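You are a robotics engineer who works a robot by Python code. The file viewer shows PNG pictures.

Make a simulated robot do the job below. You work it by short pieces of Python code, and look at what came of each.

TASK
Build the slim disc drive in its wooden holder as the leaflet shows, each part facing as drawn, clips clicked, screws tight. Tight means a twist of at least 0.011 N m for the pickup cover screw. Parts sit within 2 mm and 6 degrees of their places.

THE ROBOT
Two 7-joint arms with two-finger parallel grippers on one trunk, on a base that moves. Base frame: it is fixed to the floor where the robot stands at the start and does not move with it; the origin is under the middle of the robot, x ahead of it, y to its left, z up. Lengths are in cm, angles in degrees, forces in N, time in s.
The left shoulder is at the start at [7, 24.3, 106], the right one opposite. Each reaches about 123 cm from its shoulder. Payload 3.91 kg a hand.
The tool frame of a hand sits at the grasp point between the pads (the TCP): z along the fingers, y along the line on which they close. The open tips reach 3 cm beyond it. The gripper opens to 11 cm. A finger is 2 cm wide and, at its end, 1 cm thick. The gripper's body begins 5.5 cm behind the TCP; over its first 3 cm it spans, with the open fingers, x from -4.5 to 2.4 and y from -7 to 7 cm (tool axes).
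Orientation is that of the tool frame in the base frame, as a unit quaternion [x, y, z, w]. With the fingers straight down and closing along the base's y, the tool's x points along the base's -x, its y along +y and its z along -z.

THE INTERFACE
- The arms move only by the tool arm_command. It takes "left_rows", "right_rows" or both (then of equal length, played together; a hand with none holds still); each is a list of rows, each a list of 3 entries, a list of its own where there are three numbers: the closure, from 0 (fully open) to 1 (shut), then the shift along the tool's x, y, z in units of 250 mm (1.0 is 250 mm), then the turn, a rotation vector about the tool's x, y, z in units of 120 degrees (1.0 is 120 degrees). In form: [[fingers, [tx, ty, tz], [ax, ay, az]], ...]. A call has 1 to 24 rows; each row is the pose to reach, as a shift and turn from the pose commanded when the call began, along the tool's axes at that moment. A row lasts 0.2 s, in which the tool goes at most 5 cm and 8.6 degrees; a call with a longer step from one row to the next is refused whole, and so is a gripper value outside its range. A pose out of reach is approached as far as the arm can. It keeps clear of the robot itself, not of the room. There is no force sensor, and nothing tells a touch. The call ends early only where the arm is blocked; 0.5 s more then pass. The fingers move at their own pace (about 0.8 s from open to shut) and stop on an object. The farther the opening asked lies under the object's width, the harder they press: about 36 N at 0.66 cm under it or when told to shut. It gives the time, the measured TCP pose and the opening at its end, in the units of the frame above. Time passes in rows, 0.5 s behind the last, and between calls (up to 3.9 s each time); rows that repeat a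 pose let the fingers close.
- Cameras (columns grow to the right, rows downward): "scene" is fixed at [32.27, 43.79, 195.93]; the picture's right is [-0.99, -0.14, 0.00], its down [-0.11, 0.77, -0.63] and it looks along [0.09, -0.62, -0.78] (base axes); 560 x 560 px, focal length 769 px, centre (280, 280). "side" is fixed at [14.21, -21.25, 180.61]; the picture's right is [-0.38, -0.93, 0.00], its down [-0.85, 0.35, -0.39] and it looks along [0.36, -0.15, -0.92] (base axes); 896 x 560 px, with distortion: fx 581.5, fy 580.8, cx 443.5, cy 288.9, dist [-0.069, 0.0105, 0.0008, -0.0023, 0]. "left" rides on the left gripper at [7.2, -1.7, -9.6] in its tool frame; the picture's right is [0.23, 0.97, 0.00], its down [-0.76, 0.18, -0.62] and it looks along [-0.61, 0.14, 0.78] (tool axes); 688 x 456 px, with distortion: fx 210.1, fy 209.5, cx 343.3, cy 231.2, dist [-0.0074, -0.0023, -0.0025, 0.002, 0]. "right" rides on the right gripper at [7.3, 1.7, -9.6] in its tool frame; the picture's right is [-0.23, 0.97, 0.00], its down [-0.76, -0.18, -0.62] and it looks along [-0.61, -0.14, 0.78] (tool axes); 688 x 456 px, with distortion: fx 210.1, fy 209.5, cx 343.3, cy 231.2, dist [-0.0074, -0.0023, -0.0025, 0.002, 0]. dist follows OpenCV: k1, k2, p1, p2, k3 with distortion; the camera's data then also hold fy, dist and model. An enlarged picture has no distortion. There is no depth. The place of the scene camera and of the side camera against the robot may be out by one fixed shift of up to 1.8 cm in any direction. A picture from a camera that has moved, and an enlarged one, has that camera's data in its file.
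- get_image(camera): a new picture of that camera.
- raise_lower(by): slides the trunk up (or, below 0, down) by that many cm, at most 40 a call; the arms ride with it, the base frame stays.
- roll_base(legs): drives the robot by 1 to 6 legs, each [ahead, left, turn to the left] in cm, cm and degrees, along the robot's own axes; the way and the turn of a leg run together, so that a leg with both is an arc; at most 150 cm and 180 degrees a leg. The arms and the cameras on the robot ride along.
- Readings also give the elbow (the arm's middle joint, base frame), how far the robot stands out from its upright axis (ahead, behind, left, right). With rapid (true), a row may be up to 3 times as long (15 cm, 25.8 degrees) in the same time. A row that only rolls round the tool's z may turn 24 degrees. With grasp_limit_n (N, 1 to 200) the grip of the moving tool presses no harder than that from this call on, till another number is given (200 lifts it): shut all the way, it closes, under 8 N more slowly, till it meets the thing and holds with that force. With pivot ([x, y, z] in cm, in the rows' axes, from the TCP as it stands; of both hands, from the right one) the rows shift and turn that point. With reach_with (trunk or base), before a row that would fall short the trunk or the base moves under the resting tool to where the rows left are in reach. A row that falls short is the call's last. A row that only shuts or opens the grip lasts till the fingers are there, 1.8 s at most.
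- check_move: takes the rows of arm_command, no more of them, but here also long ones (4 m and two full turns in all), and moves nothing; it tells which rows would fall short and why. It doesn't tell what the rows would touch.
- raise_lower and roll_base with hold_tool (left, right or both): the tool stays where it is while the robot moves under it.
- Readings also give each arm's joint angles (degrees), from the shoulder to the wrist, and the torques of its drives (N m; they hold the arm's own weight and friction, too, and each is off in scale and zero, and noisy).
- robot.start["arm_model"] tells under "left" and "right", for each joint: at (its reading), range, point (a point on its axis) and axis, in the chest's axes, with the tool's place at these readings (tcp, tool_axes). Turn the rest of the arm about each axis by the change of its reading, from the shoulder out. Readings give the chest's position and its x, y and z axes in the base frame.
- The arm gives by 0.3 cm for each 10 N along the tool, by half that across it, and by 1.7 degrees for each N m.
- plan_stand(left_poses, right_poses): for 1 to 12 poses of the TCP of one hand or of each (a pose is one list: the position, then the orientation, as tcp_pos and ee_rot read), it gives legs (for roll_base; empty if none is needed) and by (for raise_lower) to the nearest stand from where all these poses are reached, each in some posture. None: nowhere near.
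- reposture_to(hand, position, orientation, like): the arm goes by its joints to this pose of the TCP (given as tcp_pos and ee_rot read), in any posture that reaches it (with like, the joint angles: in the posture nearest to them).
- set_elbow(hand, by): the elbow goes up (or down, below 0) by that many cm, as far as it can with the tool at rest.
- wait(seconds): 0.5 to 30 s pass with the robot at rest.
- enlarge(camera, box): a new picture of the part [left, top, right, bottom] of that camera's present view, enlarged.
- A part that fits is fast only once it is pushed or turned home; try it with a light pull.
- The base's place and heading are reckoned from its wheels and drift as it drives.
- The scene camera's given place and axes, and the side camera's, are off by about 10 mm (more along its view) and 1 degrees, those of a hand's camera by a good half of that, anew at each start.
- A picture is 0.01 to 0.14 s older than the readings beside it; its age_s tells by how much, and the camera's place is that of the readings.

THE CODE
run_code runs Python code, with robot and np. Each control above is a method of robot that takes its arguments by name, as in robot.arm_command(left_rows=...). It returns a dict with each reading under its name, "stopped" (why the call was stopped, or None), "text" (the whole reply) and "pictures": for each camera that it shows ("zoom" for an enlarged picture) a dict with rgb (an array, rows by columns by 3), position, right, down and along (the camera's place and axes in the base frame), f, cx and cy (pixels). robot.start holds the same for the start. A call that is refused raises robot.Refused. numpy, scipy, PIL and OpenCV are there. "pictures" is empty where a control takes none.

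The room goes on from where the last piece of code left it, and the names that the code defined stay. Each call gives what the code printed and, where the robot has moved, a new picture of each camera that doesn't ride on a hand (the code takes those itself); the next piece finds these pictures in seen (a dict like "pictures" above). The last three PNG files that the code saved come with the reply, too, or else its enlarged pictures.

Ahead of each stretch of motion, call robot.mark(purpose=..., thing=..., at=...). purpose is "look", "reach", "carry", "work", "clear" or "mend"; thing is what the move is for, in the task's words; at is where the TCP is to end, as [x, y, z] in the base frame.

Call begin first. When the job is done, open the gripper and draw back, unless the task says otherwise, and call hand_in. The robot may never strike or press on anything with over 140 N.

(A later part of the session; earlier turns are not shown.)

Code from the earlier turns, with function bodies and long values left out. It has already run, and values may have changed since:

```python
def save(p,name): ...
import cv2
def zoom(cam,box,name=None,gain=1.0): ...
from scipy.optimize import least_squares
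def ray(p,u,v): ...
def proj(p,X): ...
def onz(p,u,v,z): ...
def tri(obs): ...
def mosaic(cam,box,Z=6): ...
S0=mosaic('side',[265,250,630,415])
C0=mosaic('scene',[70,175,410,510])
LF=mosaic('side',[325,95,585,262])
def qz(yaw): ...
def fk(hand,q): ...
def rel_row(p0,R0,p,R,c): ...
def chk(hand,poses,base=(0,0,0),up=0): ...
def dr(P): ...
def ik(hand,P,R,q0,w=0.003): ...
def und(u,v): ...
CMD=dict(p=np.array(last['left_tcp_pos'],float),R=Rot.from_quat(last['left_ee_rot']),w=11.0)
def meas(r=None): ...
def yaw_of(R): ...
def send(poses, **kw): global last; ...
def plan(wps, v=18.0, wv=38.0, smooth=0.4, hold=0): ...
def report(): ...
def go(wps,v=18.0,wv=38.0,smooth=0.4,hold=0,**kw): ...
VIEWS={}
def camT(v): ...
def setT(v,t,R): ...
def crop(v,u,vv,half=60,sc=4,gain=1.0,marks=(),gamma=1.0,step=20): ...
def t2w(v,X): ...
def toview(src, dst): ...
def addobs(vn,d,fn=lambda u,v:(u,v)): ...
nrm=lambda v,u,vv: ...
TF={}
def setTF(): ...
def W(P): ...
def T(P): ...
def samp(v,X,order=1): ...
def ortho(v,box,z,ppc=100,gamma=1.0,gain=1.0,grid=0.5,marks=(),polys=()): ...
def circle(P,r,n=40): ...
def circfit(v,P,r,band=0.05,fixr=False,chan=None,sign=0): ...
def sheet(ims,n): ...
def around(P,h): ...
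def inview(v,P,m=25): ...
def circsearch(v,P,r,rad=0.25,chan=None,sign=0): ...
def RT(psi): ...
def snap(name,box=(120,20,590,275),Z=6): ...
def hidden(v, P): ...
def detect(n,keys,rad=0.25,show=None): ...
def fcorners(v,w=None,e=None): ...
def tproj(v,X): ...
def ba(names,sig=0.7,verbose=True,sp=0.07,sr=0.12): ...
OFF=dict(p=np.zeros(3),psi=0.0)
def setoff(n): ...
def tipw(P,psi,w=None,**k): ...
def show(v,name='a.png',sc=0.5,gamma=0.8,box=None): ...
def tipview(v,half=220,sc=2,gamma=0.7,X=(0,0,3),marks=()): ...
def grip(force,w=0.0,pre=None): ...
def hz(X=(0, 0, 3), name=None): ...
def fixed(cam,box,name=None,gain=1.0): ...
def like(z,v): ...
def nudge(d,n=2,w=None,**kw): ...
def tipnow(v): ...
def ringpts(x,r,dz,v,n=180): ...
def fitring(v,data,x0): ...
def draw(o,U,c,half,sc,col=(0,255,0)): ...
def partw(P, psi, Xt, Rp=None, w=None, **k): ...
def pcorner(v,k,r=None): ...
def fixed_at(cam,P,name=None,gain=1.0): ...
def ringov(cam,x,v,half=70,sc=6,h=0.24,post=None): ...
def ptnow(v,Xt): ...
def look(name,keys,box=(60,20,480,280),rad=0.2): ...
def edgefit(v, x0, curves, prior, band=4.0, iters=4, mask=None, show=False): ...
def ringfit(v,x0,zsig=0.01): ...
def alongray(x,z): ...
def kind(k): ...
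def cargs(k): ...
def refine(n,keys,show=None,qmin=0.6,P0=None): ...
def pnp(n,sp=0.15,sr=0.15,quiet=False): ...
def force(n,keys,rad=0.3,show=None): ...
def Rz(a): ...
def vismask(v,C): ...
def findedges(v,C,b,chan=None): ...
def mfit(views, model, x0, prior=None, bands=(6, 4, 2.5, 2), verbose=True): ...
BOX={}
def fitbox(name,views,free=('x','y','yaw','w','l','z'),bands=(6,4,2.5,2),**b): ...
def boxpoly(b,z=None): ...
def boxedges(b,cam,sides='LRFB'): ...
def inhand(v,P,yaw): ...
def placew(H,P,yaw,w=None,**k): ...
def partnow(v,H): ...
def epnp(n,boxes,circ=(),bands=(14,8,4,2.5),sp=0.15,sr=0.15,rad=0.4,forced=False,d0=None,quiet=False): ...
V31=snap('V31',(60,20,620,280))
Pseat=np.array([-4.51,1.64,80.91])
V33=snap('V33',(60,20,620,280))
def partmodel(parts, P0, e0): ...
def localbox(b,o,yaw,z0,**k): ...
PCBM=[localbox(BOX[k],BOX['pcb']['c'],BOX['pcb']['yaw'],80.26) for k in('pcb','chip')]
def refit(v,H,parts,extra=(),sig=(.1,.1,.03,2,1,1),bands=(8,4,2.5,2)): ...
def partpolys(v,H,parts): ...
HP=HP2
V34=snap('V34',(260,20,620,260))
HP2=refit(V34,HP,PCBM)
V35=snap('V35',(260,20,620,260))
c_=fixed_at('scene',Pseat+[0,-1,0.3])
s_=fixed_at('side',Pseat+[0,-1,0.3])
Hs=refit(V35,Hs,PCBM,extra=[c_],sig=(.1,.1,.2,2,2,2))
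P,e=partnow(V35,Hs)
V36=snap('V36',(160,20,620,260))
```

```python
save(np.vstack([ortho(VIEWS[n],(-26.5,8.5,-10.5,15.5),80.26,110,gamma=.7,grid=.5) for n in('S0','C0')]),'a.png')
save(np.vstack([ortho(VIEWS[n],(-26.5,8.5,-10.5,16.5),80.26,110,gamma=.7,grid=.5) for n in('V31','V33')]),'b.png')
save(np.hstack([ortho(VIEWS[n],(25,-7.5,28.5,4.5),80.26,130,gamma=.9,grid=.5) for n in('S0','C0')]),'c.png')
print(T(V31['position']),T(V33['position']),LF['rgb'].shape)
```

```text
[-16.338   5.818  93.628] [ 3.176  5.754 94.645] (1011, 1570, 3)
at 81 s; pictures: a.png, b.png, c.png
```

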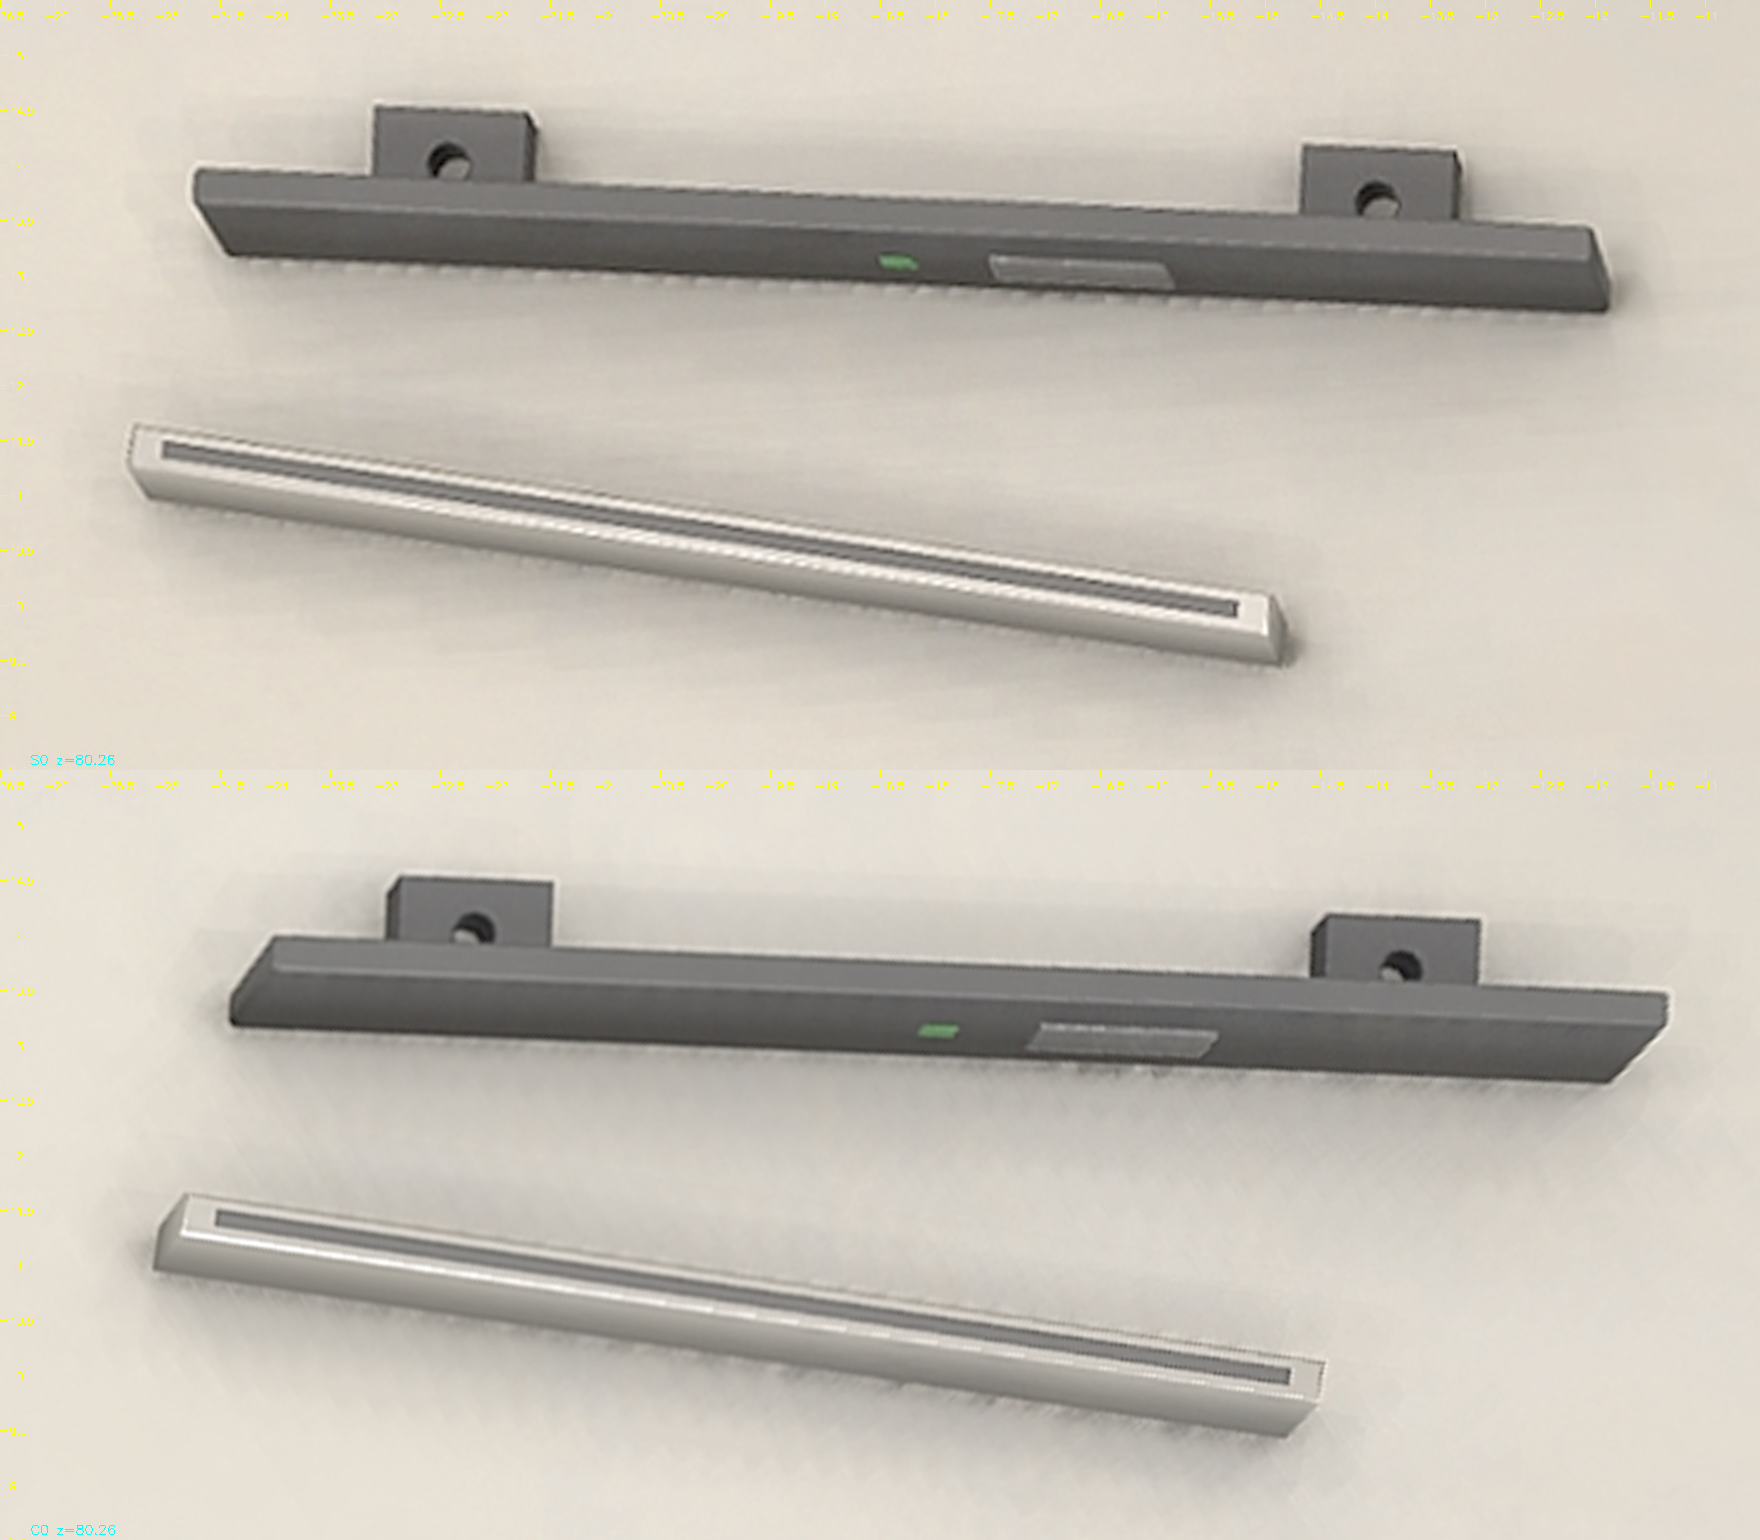

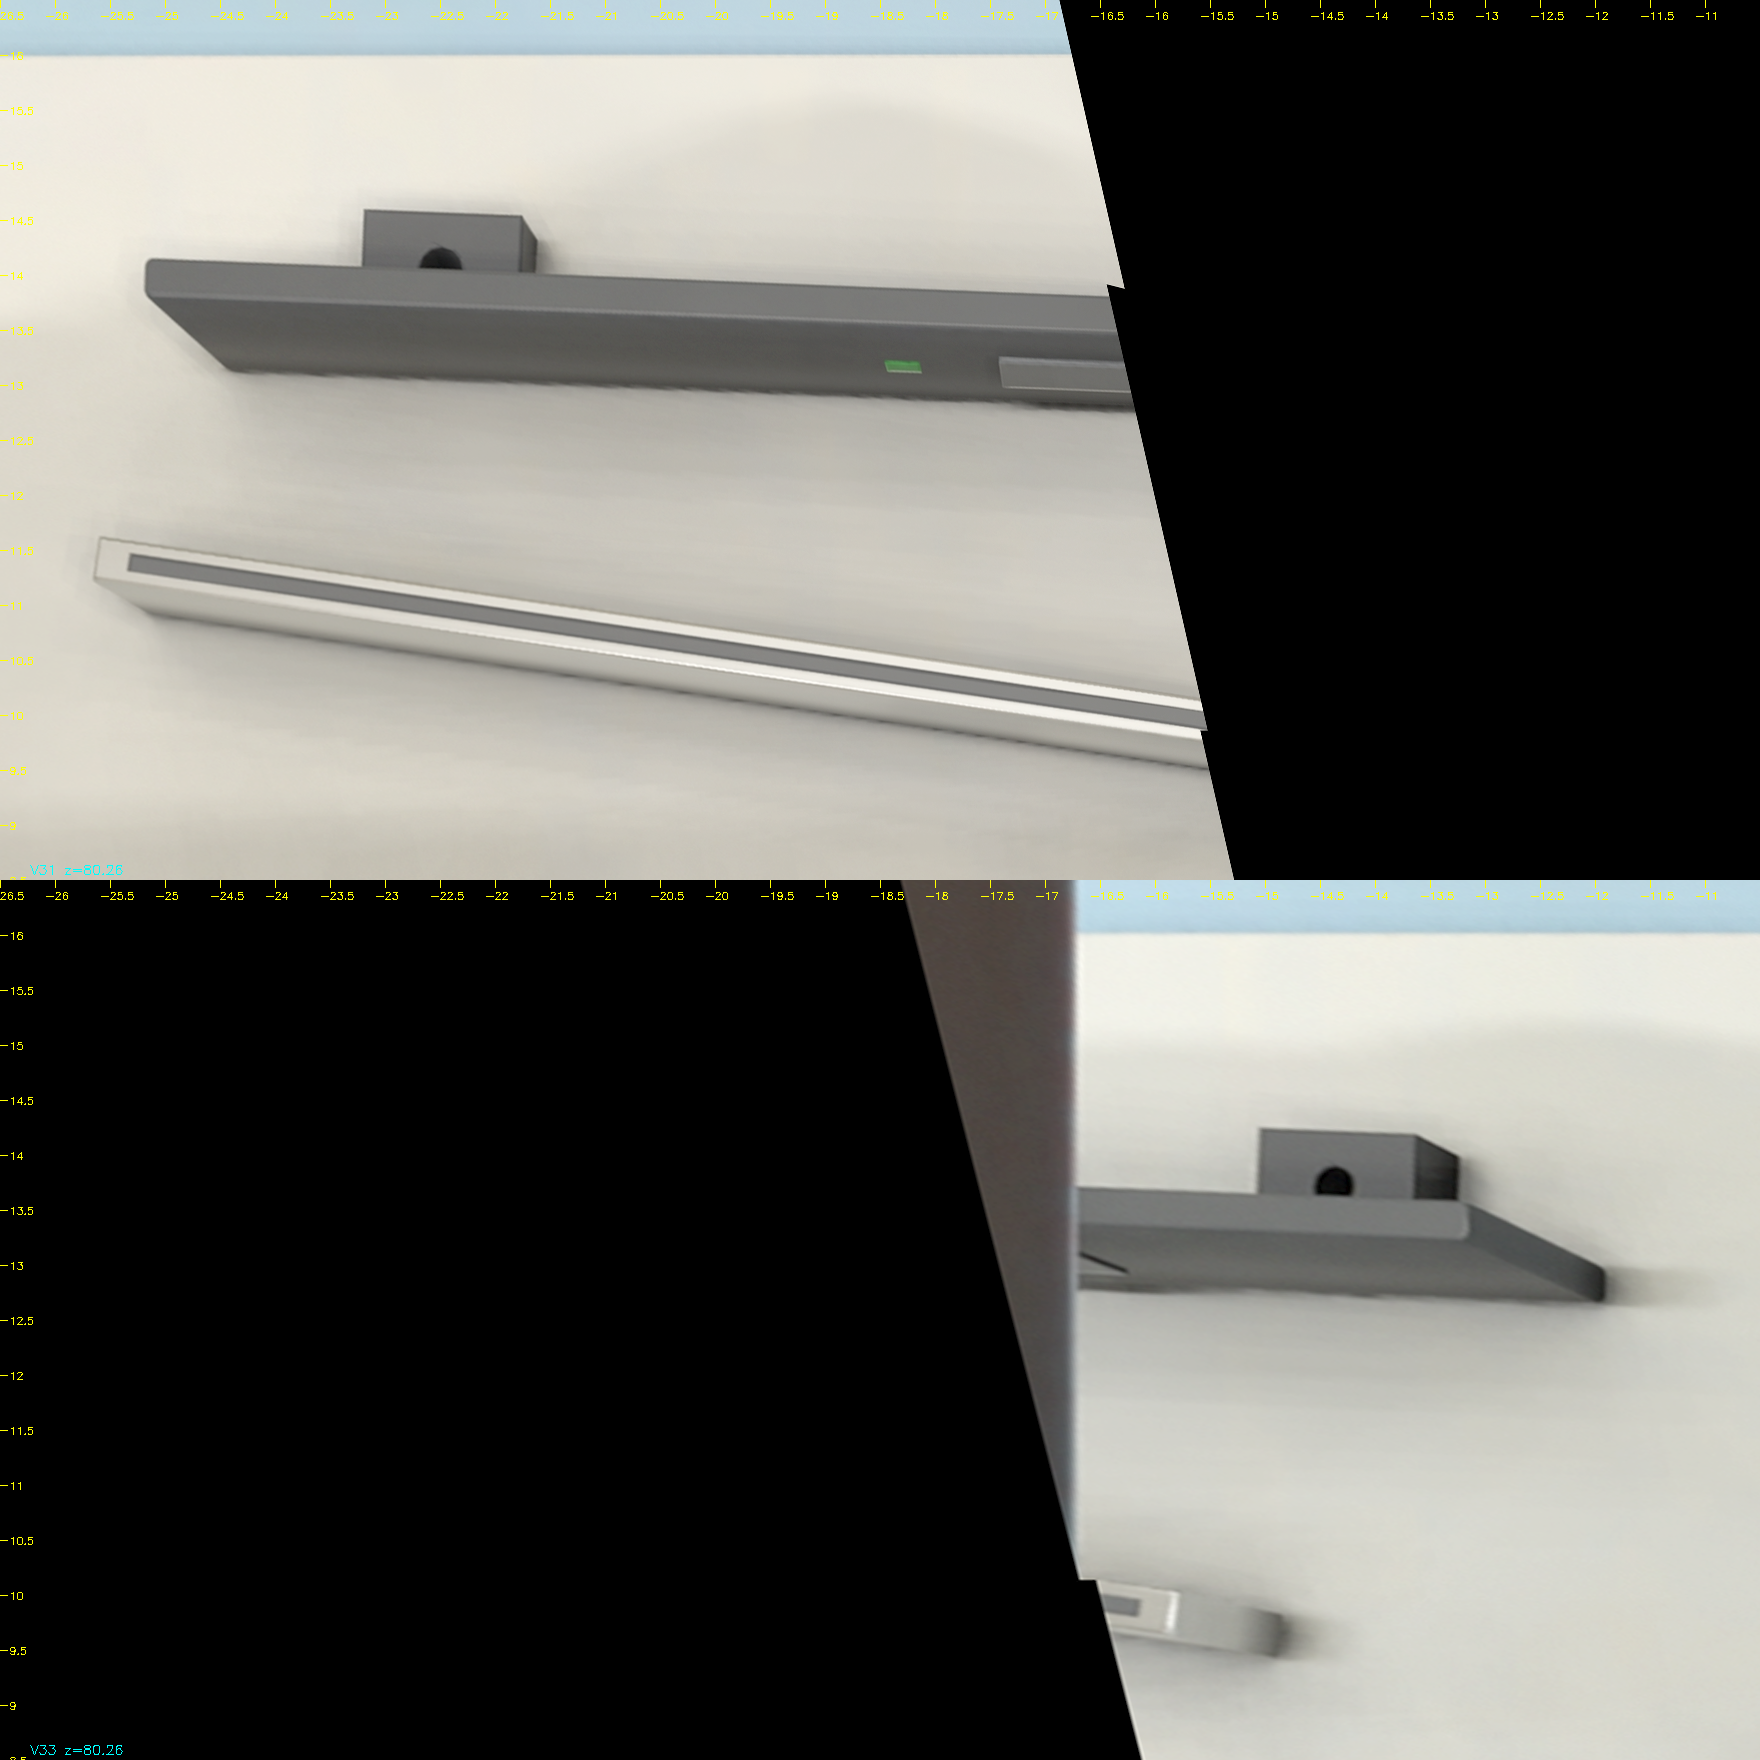

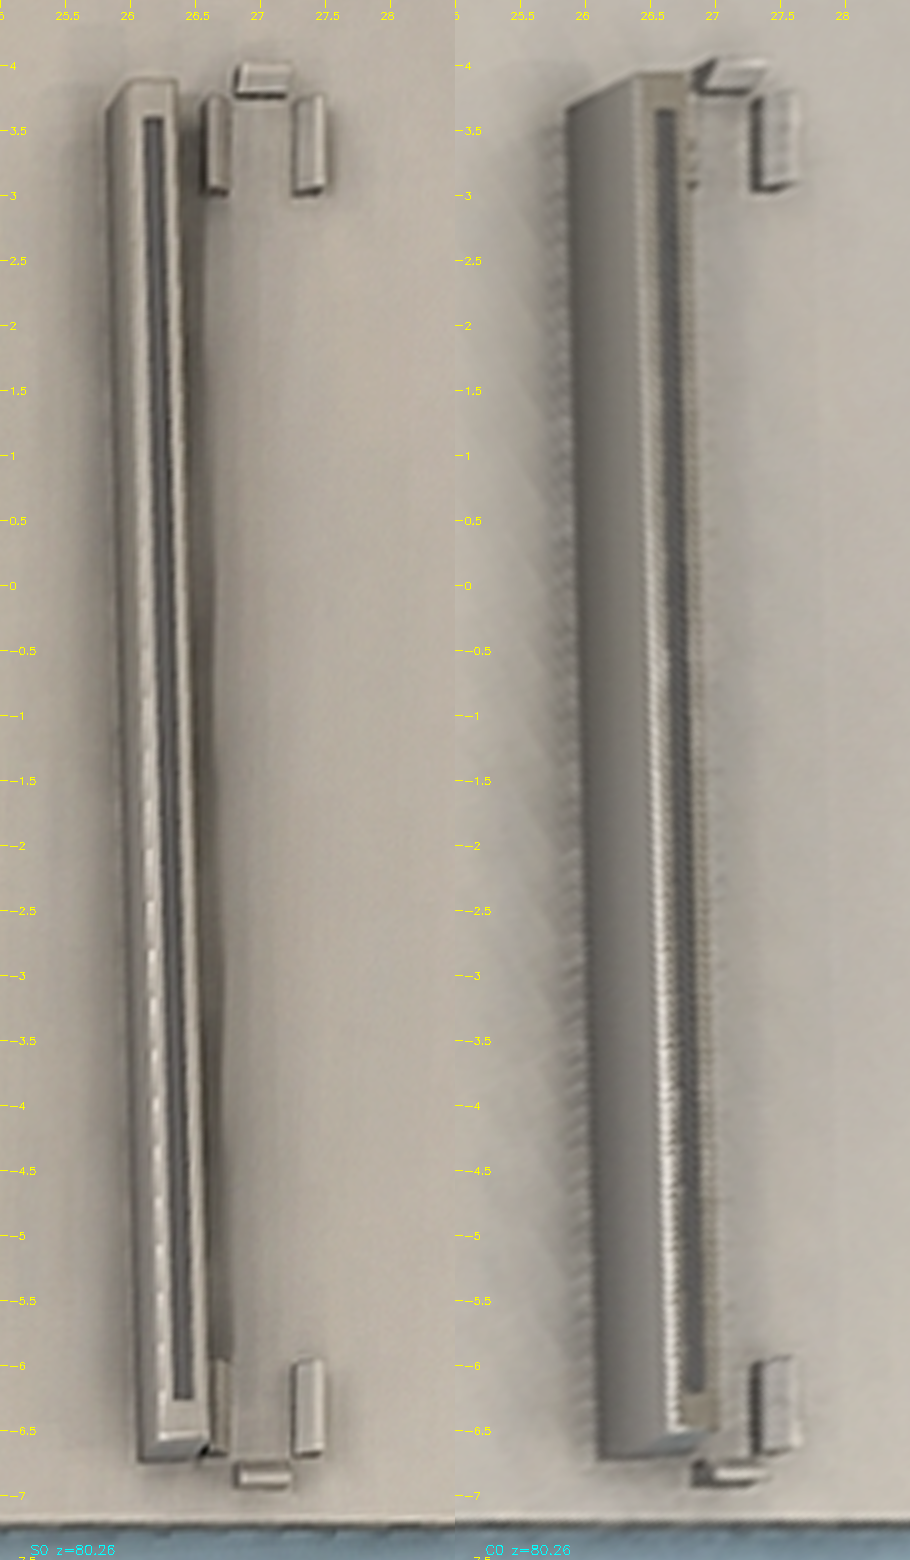

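```python
GB=['S0','C0','V31','V33']
fitbox('bez',GB,c=[-18.15,13.09],yaw=-2.35,w=12.6,l=0.3,z=81.36,t=0,m=0.08,n=20,bands=(6,4,2.5,2))
fitbox('lug1',GB,c=[-22.32,13.88],yaw=-2.35,w=1.4,l=1.0,z=80.6,t=0,m=0.1,n=8,sides='LRB',free=('x','y','w','z'))
fitbox('lug2',GB,c=[-13.93,13.53],yaw=-2.35,w=1.4,l=1.0,z=80.6,t=0,m=0.1,n=8,sides='LRB',free=('x','y','w','z'))
fitbox('rail1',['S0','C0','V31'],c=[-19.98,10.42],yaw=81.5,w=0.15,l=9.8,z=80.97,t=0,m=0.03,n=20,bands=(5,3,2))
fitbox('rail2',['S0','C0'],c=[26.15,-1.55],yaw=1.3,w=0.15,l=9.8,z=80.97,t=0,m=0.03,n=20,bands=(5,3,2))
for nm,P in(('bh1',[-22.33,13.85,80.6]),('bh2',[-13.93,13.5,80.6])):
    P[2]=BOX['lug1']['z']; print(nm,[circfit(VIEWS[n],P,0.18,0.08) for n in('S0','C0')])
pl=[boxpoly(BOX[k]) for k in('bez','lug1','lug2','rail1')]+[circle([-22.33,13.85,BOX['lug1']['z']],.18),circle([-13.93,13.5,BOX['lug1']['z']],.18)]
save(np.vstack([ortho(VIEWS[n],(-26.5,9,-10.5,15),80.26,110,gamma=.7,grid=.5,polys=pl) for n in('S0','V31')]),'a.png')
save(cv2.resize(LF['rgb'][120:440,880:1230],None,fx=4,fy=4,interpolation=cv2.INTER_CUBIC),'b.png')
```

```text
bez  fit [-18.148  13.045  -2.261  12.584   0.31   81.4  ] n 210 med 0.21
lug1  fit [-22.327  13.88    1.471  80.556] n 63 med 0.14
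lug2  fit [-13.922  13.502   1.399  80.633] n 55 med 0.11
rail1  fit [-19.963  10.358  81.591   0.16    9.812  81.035] n 222 med 0.16
rail2  fit [26.11  -1.562  1.347  0.167  9.811 81.052] n 158 med 0.17
bh1 [(array([-22.354,  13.887,  80.556]), np.float64(0.18352424767665335), np.float64(0.8472222222222222)), (array([-22.295,  13.886,  80.556]), np.float64(0.18007591973228182), np.float64(0.7083333333333334))]
bh2 [(array([-13.943,  13.532,  80.556]), np.float64(0.18896098823140148), np.float64(0.8333333333333334)), (array([-13.889,  13.544,  80.556]), np.float64(0.17848172184153974), np.float64(0.7361111111111112))]
at 81 s; pictures: a.png, b.png
```

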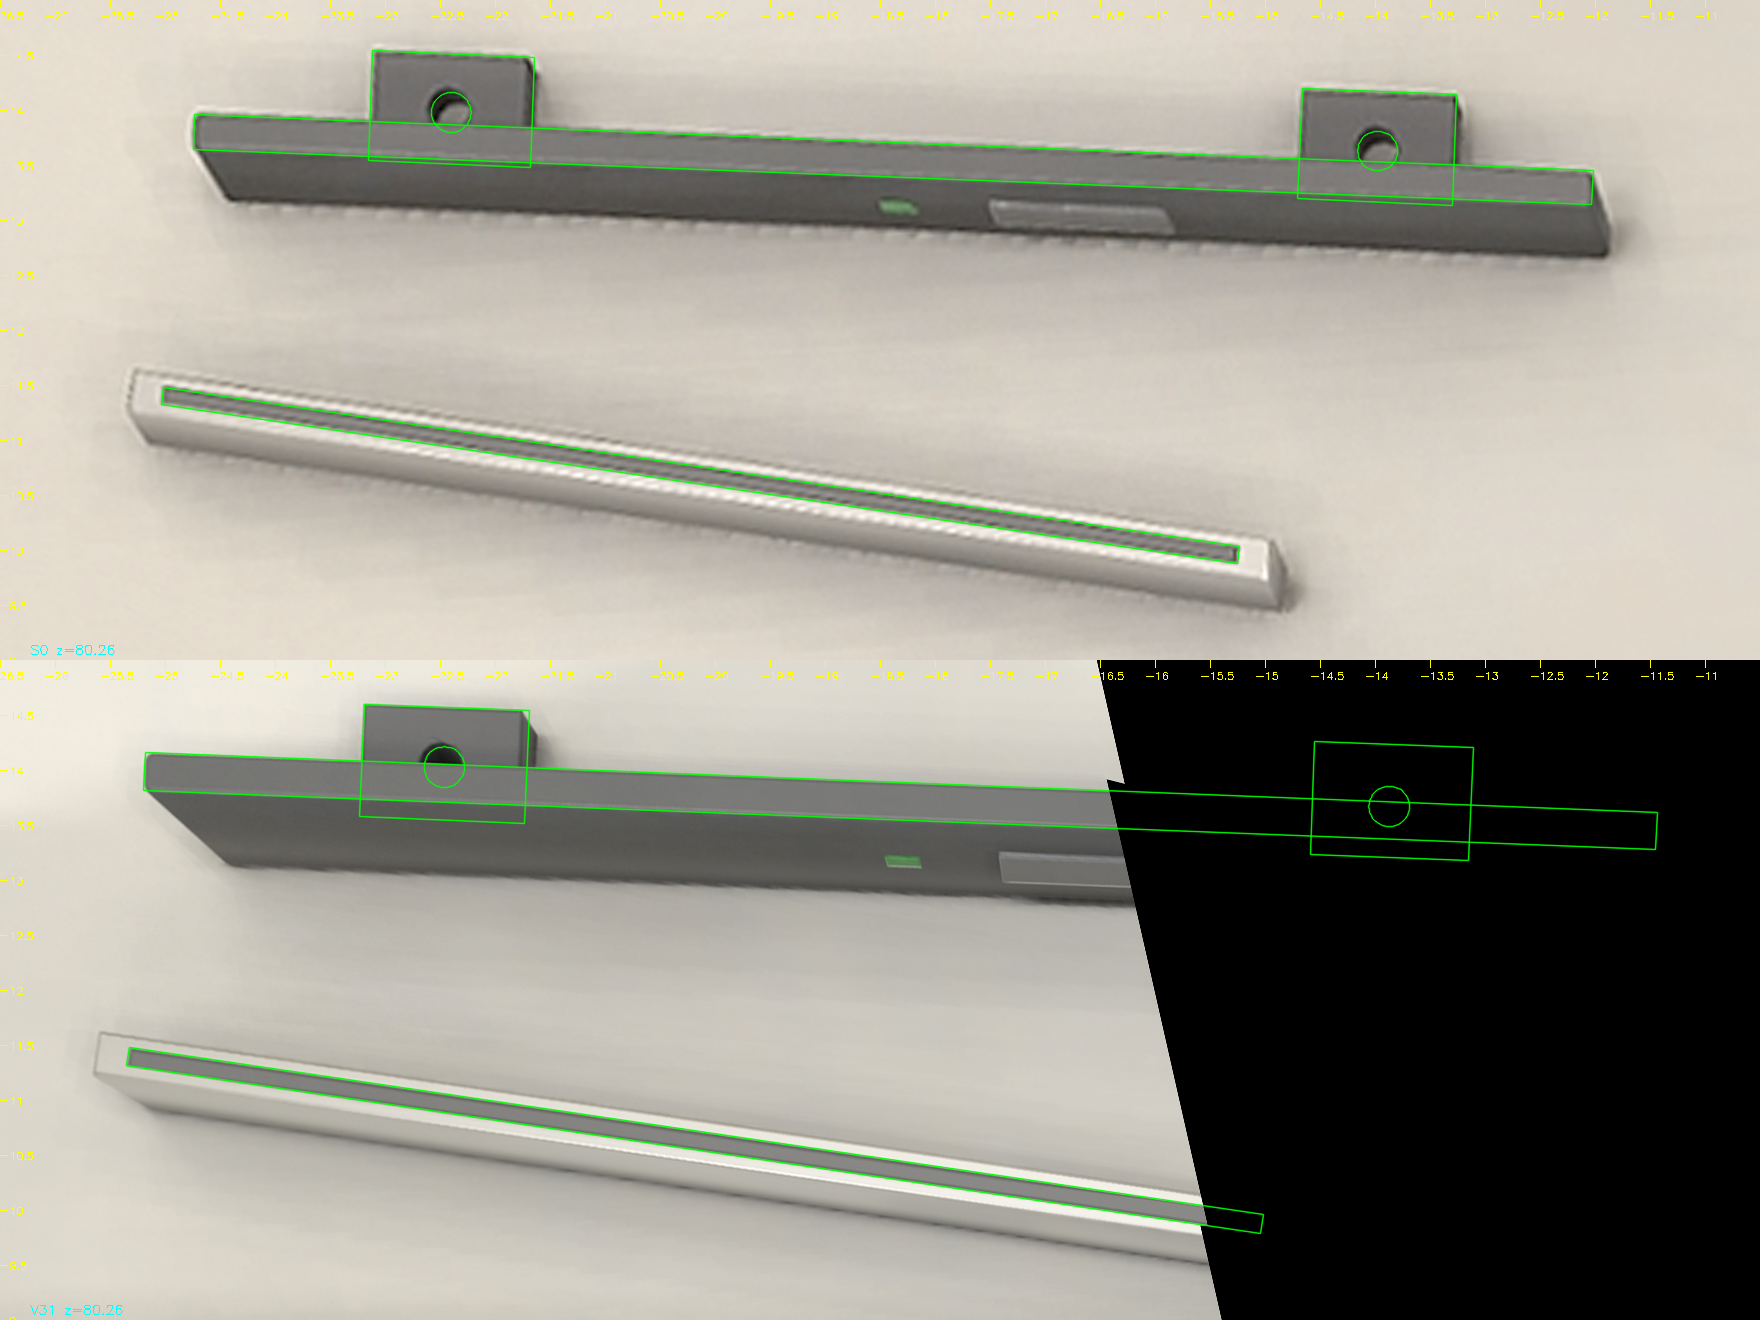

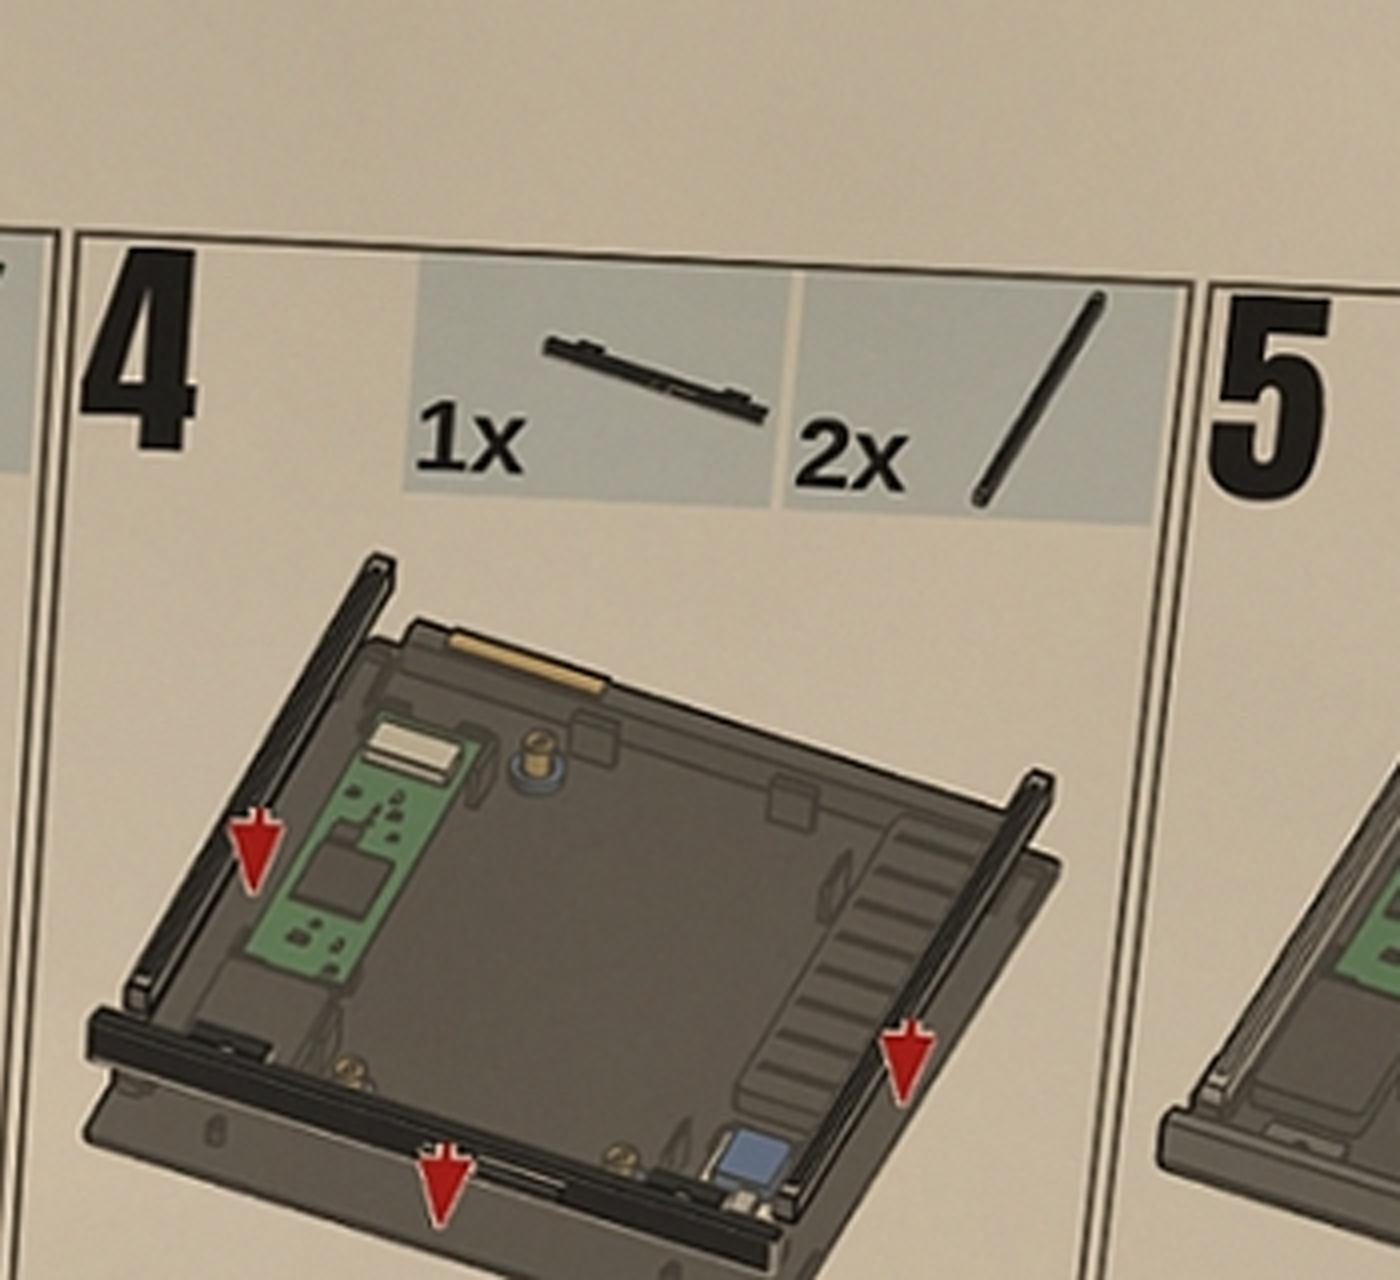

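```python
b=BOX['bez']; Bo=np.array([*b['c'],80.26]); Bg=Bo+Rz(b['yaw']).apply([-0.3,0,0.55]); Bpsi=90+b['yaw']
BOX['lug1'].update(c=list((Bo+Rz(b['yaw']).apply([-4.2,0.633,0]))[:2]),w=1.4,z=80.63,yaw=b['yaw']); BOX['lug2'].update(c=list((Bo+Rz(b['yaw']).apply([4.2,0.633,0]))[:2]),w=1.4,z=80.63,yaw=b['yaw'])
BEZM=[localbox(BOX[k],b['c'],b['yaw'],80.26) for k in('bez','lug1','lug2')]
OFF['p']=np.array([-0.22,-0.14,0.06])
robot.mark(purpose='reach',thing='front bezel',at=list(W(Bg+[0,0,3])))
go([dict(p=CMD['p']+[0,0,2.6],v=7),tipw([-17.8,12.5,83.7],Bpsi,1.4,v=19),tipw([Bg[0],Bg[1],82.3],Bpsi,1.4,v=7),tipw(Bg,Bpsi,1.4,v=3.5)],hold=1)
c_=fixed_at('scene',Pseat); s_=fixed_at('side',Pseat)
V37=snap('V37',(60,20,620,280)); epnp('V37',['bez','rail1','pink','frame','matL'])
print(Bg-tipnow(V37)); show(V37)
Hs=inhand(V37,Pseat,0); P,e=Pseat,np.zeros(3); x=mfit([c_,s_],partmodel(PCBM,P,e),np.zeros(6),prior=lambda x:x/np.array([.2,.2,.2,2,2,2])); print('pcb rel seat',x)
save(np.hstack([ortho(v,(-7,-3,-2,7),81.05,80,gamma=.6,polys=[Pseat+boxpoly(b_) for b_ in PCBM]) for v in(c_,s_)]),'b.png')
```

```text
t 84.8 tcp [ 63.32 -20.87  83.7 ] yaw 62.67 w 1.5 | meas-cmd [-0.038  0.227 -0.05 ] rot [-0.039 -0.157  0.209] | elbow [65.97, 29.6, 107.18] q [72.2, 30.8, -89.7, 109.5, -107.9, 86.5, -19.7] tq [55.17, 0.77, 30.22, 10.85, -0.32, 0.16, -0.26]
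V37 {'bez': [0.5, 0.5, 1.1], 'rail1': [0.5, 0.9, 0.2, 1.1], 'pink': [0.7, 0.6, 0.1, 0.8], 'frame': [0.9, 1.8, 0.7, 1.6], 'matL': [0.5, 0.8, 0.4]} sd 0.007
  tip [-18.384  13.118  80.726] psi 87.80 axis [0.294 0.371] tip-cmdtip [-0.156 -0.079 -0.024] true-read [0.017 0.033 0.026] [-0.385 -0.053 -0.152]
[-0.064 -0.061  0.084]
  fit [ 0.051  0.001 -0.015 -0.346  0.543 -0.421] n 193 med 0.24
pcb rel seat [ 0.051  0.001 -0.015 -0.346  0.543 -0.421]
at 85 s; pictures: scene, side, a.png, b.png
```

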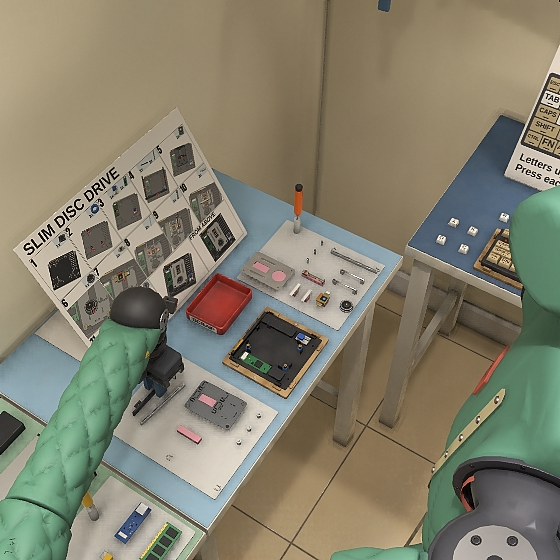

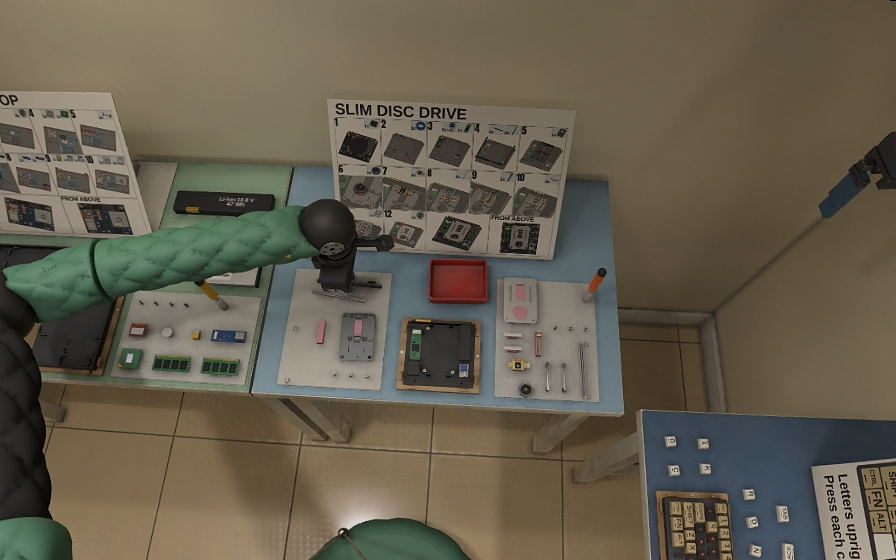

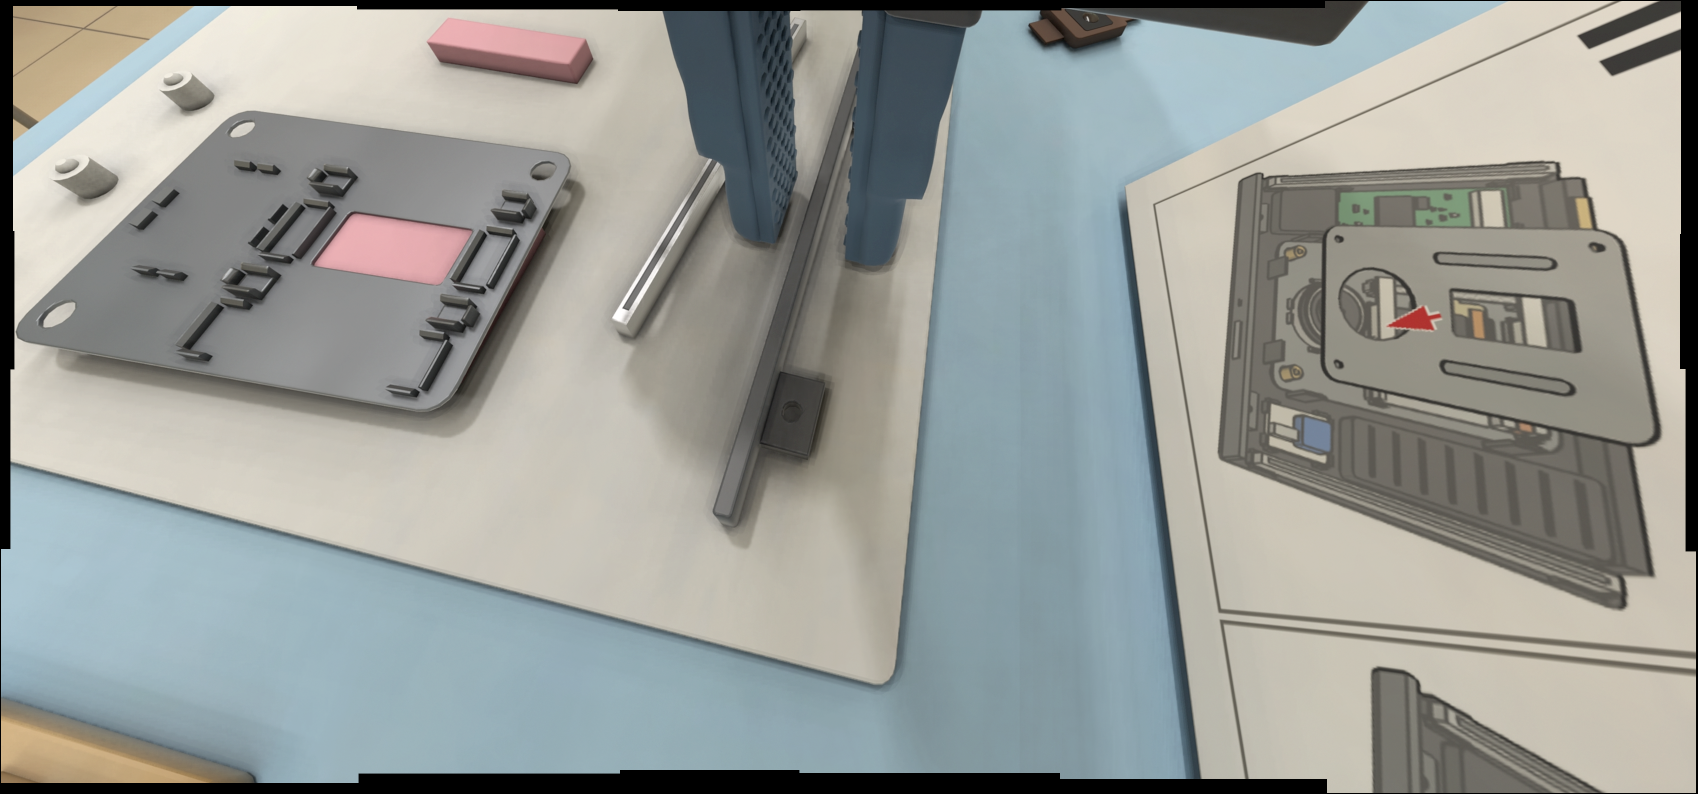

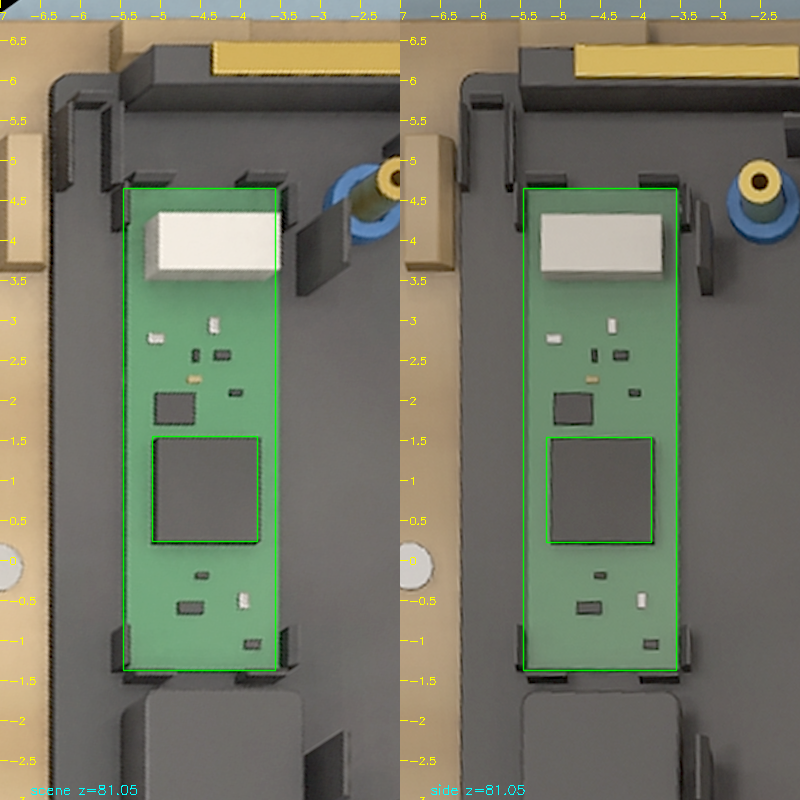

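```python
p=CMD['p']+TF['R'].apply([-0.12,-0.035,0.04])
send([(p,CMD['R'],1.4)]*2+[(p,CMD['R'],0.0)],grasp_limit_n=25); report()
V38=snap('V38',(160,20,620,280)); epnp('V38',['rail1','pink','frame','matL'])
HB=refit(V38,inhand(V38,Bo,BOX['bez']['yaw']),BEZM,sig=(.1,.1,.02,2,.5,2)); print(partnow(V38,HB),HB[0])
save(ortho(V38,(-25.5,10,-10.5,16),80.63,110,gamma=.7,polys=partpolys(V38,HB,BEZM)),'a.png')
```

```text
t 86.8 tcp [ 63.35 -20.88  83.91] yaw 62.52 w 0.23 | meas-cmd [-0.027  0.094  0.12 ] rot [0.098 0.059 0.052] | elbow [66.08, 29.56, 107.19] q [72.3, 30.9, -89.6, 109.5, -107.6, 86.7, -19.9] tq [55.04, 0.59, 28.4, 10.04, -0.38, 0.37, -0.47]
V38 {'rail1': [0.3, 0.2, 1.1], 'pink': [0.0, 0.3, 0.3, 0.3], 'frame': [0.8, 1.6, 0.7, 2.6], 'matL': [0.5, 0.9, 0.4]} sd 0.007
  tip [-18.55   13.069  80.779] psi 87.82 axis [ 0.207 -0.053] tip-cmdtip [-0.202 -0.093 -0.011] true-read [-0.14  -0.026 -0.131] [-0.263  0.077  0.032]
  fit [-0.022  0.065  0.152 -0.234  2.412  1.56 ] n 56 med 0.29
(array([-18.17 ,  13.11 ,  80.412]), array([-2.495,  2.412,  1.56 ])) [ 0.376 -0.056  3.368]
at 87 s; pictures: scene, side, a.png
```

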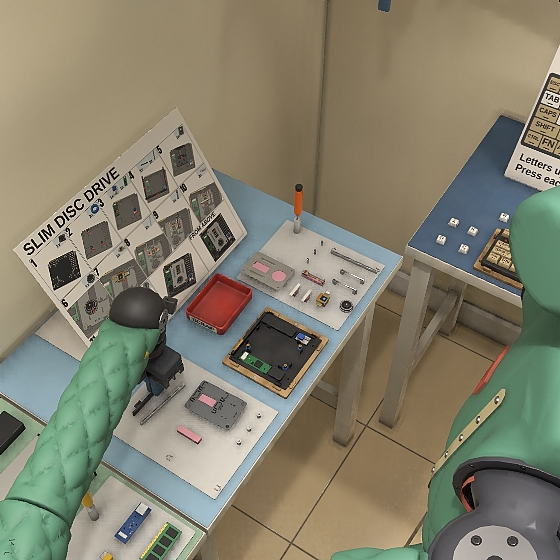

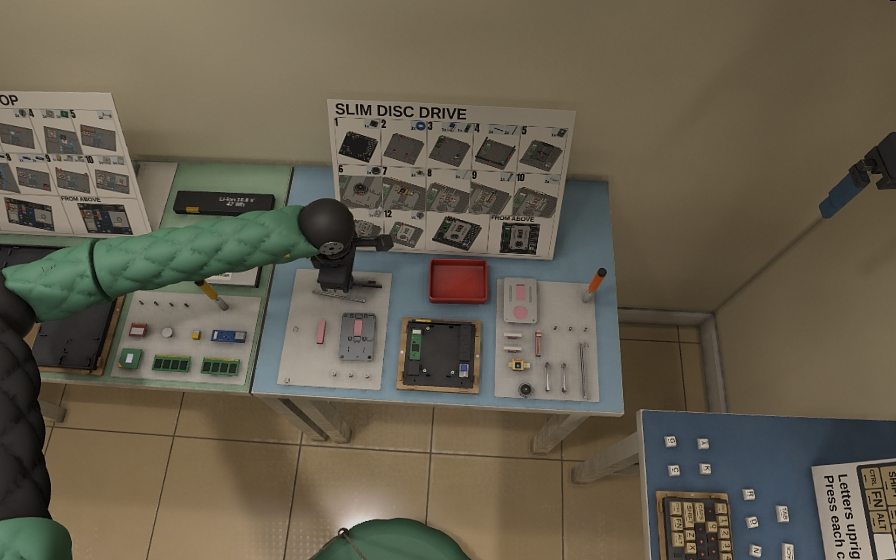

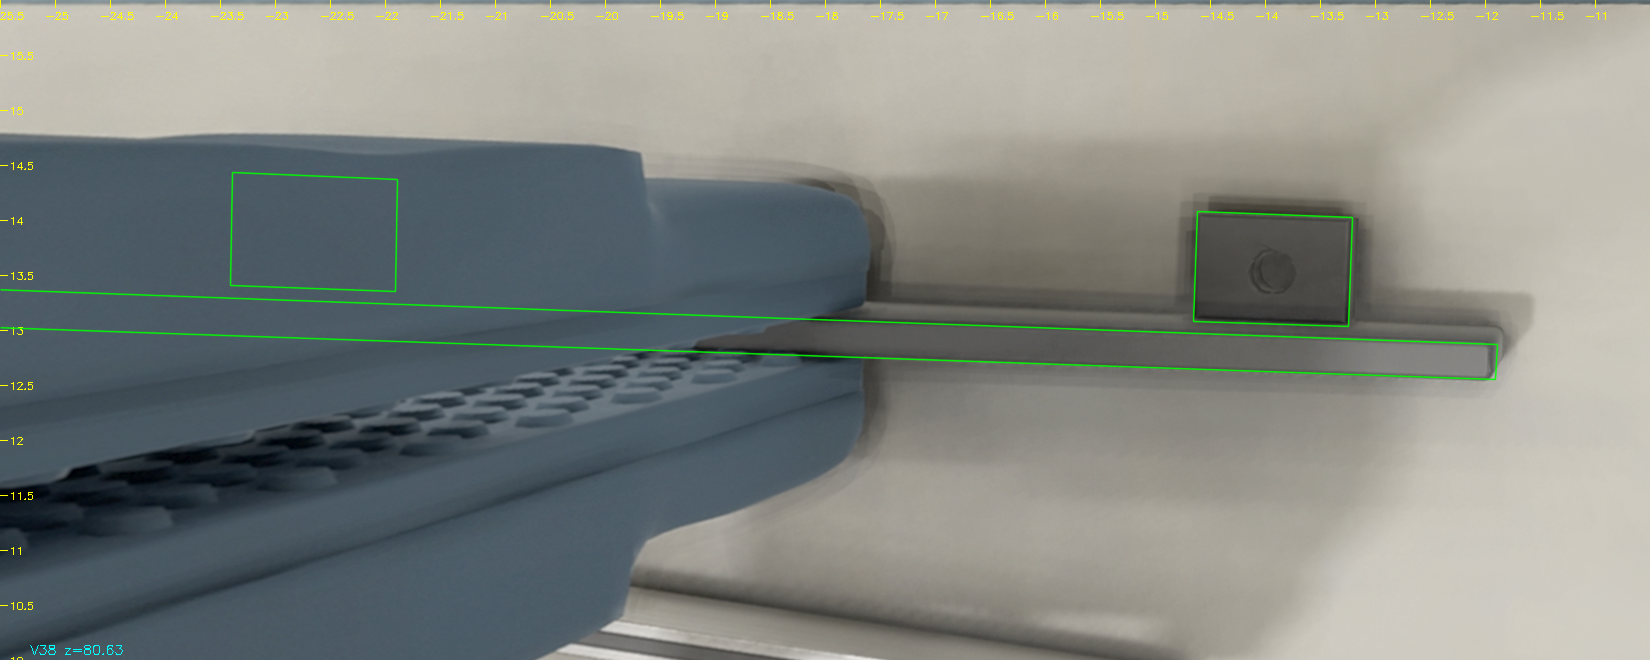

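```python
def mfit(views,model,x0,prior=None,bands=(6,4,2.5,2),verbose=True):
    x=np.array(x0,float); cams=[T(v['position']) for v in views]
    for b in bands:
        tg=[[findedges(v,W(C),b*(1 if 'tR' in v else 0.6)) for C in model(x,c)] for v,c in zip(views,cams)]
        def f(x,pr=True):
            out=[w*((proj(v,W(C))-E)*nn).sum(1)*(1 if 'tR' in v else 1.5) for v,c,t in zip(views,cams,tg) for C,(E,nn,w) in zip(model(x,c),t)]
            return np.concatenate(out+([np.tile(np.atleast_1d(prior(x))/10,100)] if prior and pr else []))
        s=least_squares(f,x,loss='cauchy',f_scale=0.7,x_scale='jac'); x=s.x
    r=f(x,False); r=r[r!=0]
    if verbose: print('  fit',x,'n',len(r),'med',round(float(np.median(np.abs(r))),2))
    return x
def fixed_wide(cam,P,half=7):
    ref=S0 if cam=='side' else C0
    d=W(P)-ref['position']; x_=np.array([d@ref['right'],d@ref['down']])/(d@ref['along'])
    if cam=='side':
        K=np.array([[581.5,0,443.5],[0,580.8,288.9],[0,0,1]]);D=np.array([-0.069,0.0105,0.0008,-0.0023,0])
        u,v=cv2.projectPoints(np.array([[x_[0],x_[1],1.0]]),np.zeros(3),np.zeros(3),K,D)[0][0,0]; hw,hh=74,46
    else: u,v=x_*769+280; hw=hh=46
    return fixed(cam,[int(u-hw),int(v-hh),int(u+hw),int(v+hh)])
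c_=fixed_wide('scene',Bo); s_=fixed_wide('side',Bo)
HB=refit(V38,inhand(V38,Bo,BOX['bez']['yaw']),BEZM,extra=[c_,s_],sig=(.1,.1,.03,2,.5,2),bands=(5,3,2)); print(partnow(V38,HB),HB[0])
save(np.vstack([ortho(v,(-25.5,11.5,-10.5,15.5),80.63,110,gamma=.7,polys=partpolys(V38,HB,BEZM)) for v in(V38,c_,s_)]),'a.png')
```

```text
fit [-0.003  0.006  0.032  0.294  0.158 -0.461] n 230 med 0.17
(array([-18.151,  13.051,  80.292]), array([-1.967,  0.158, -0.461])) [0.397 0.002 3.489]
at 87 s; pictures: a.png
```

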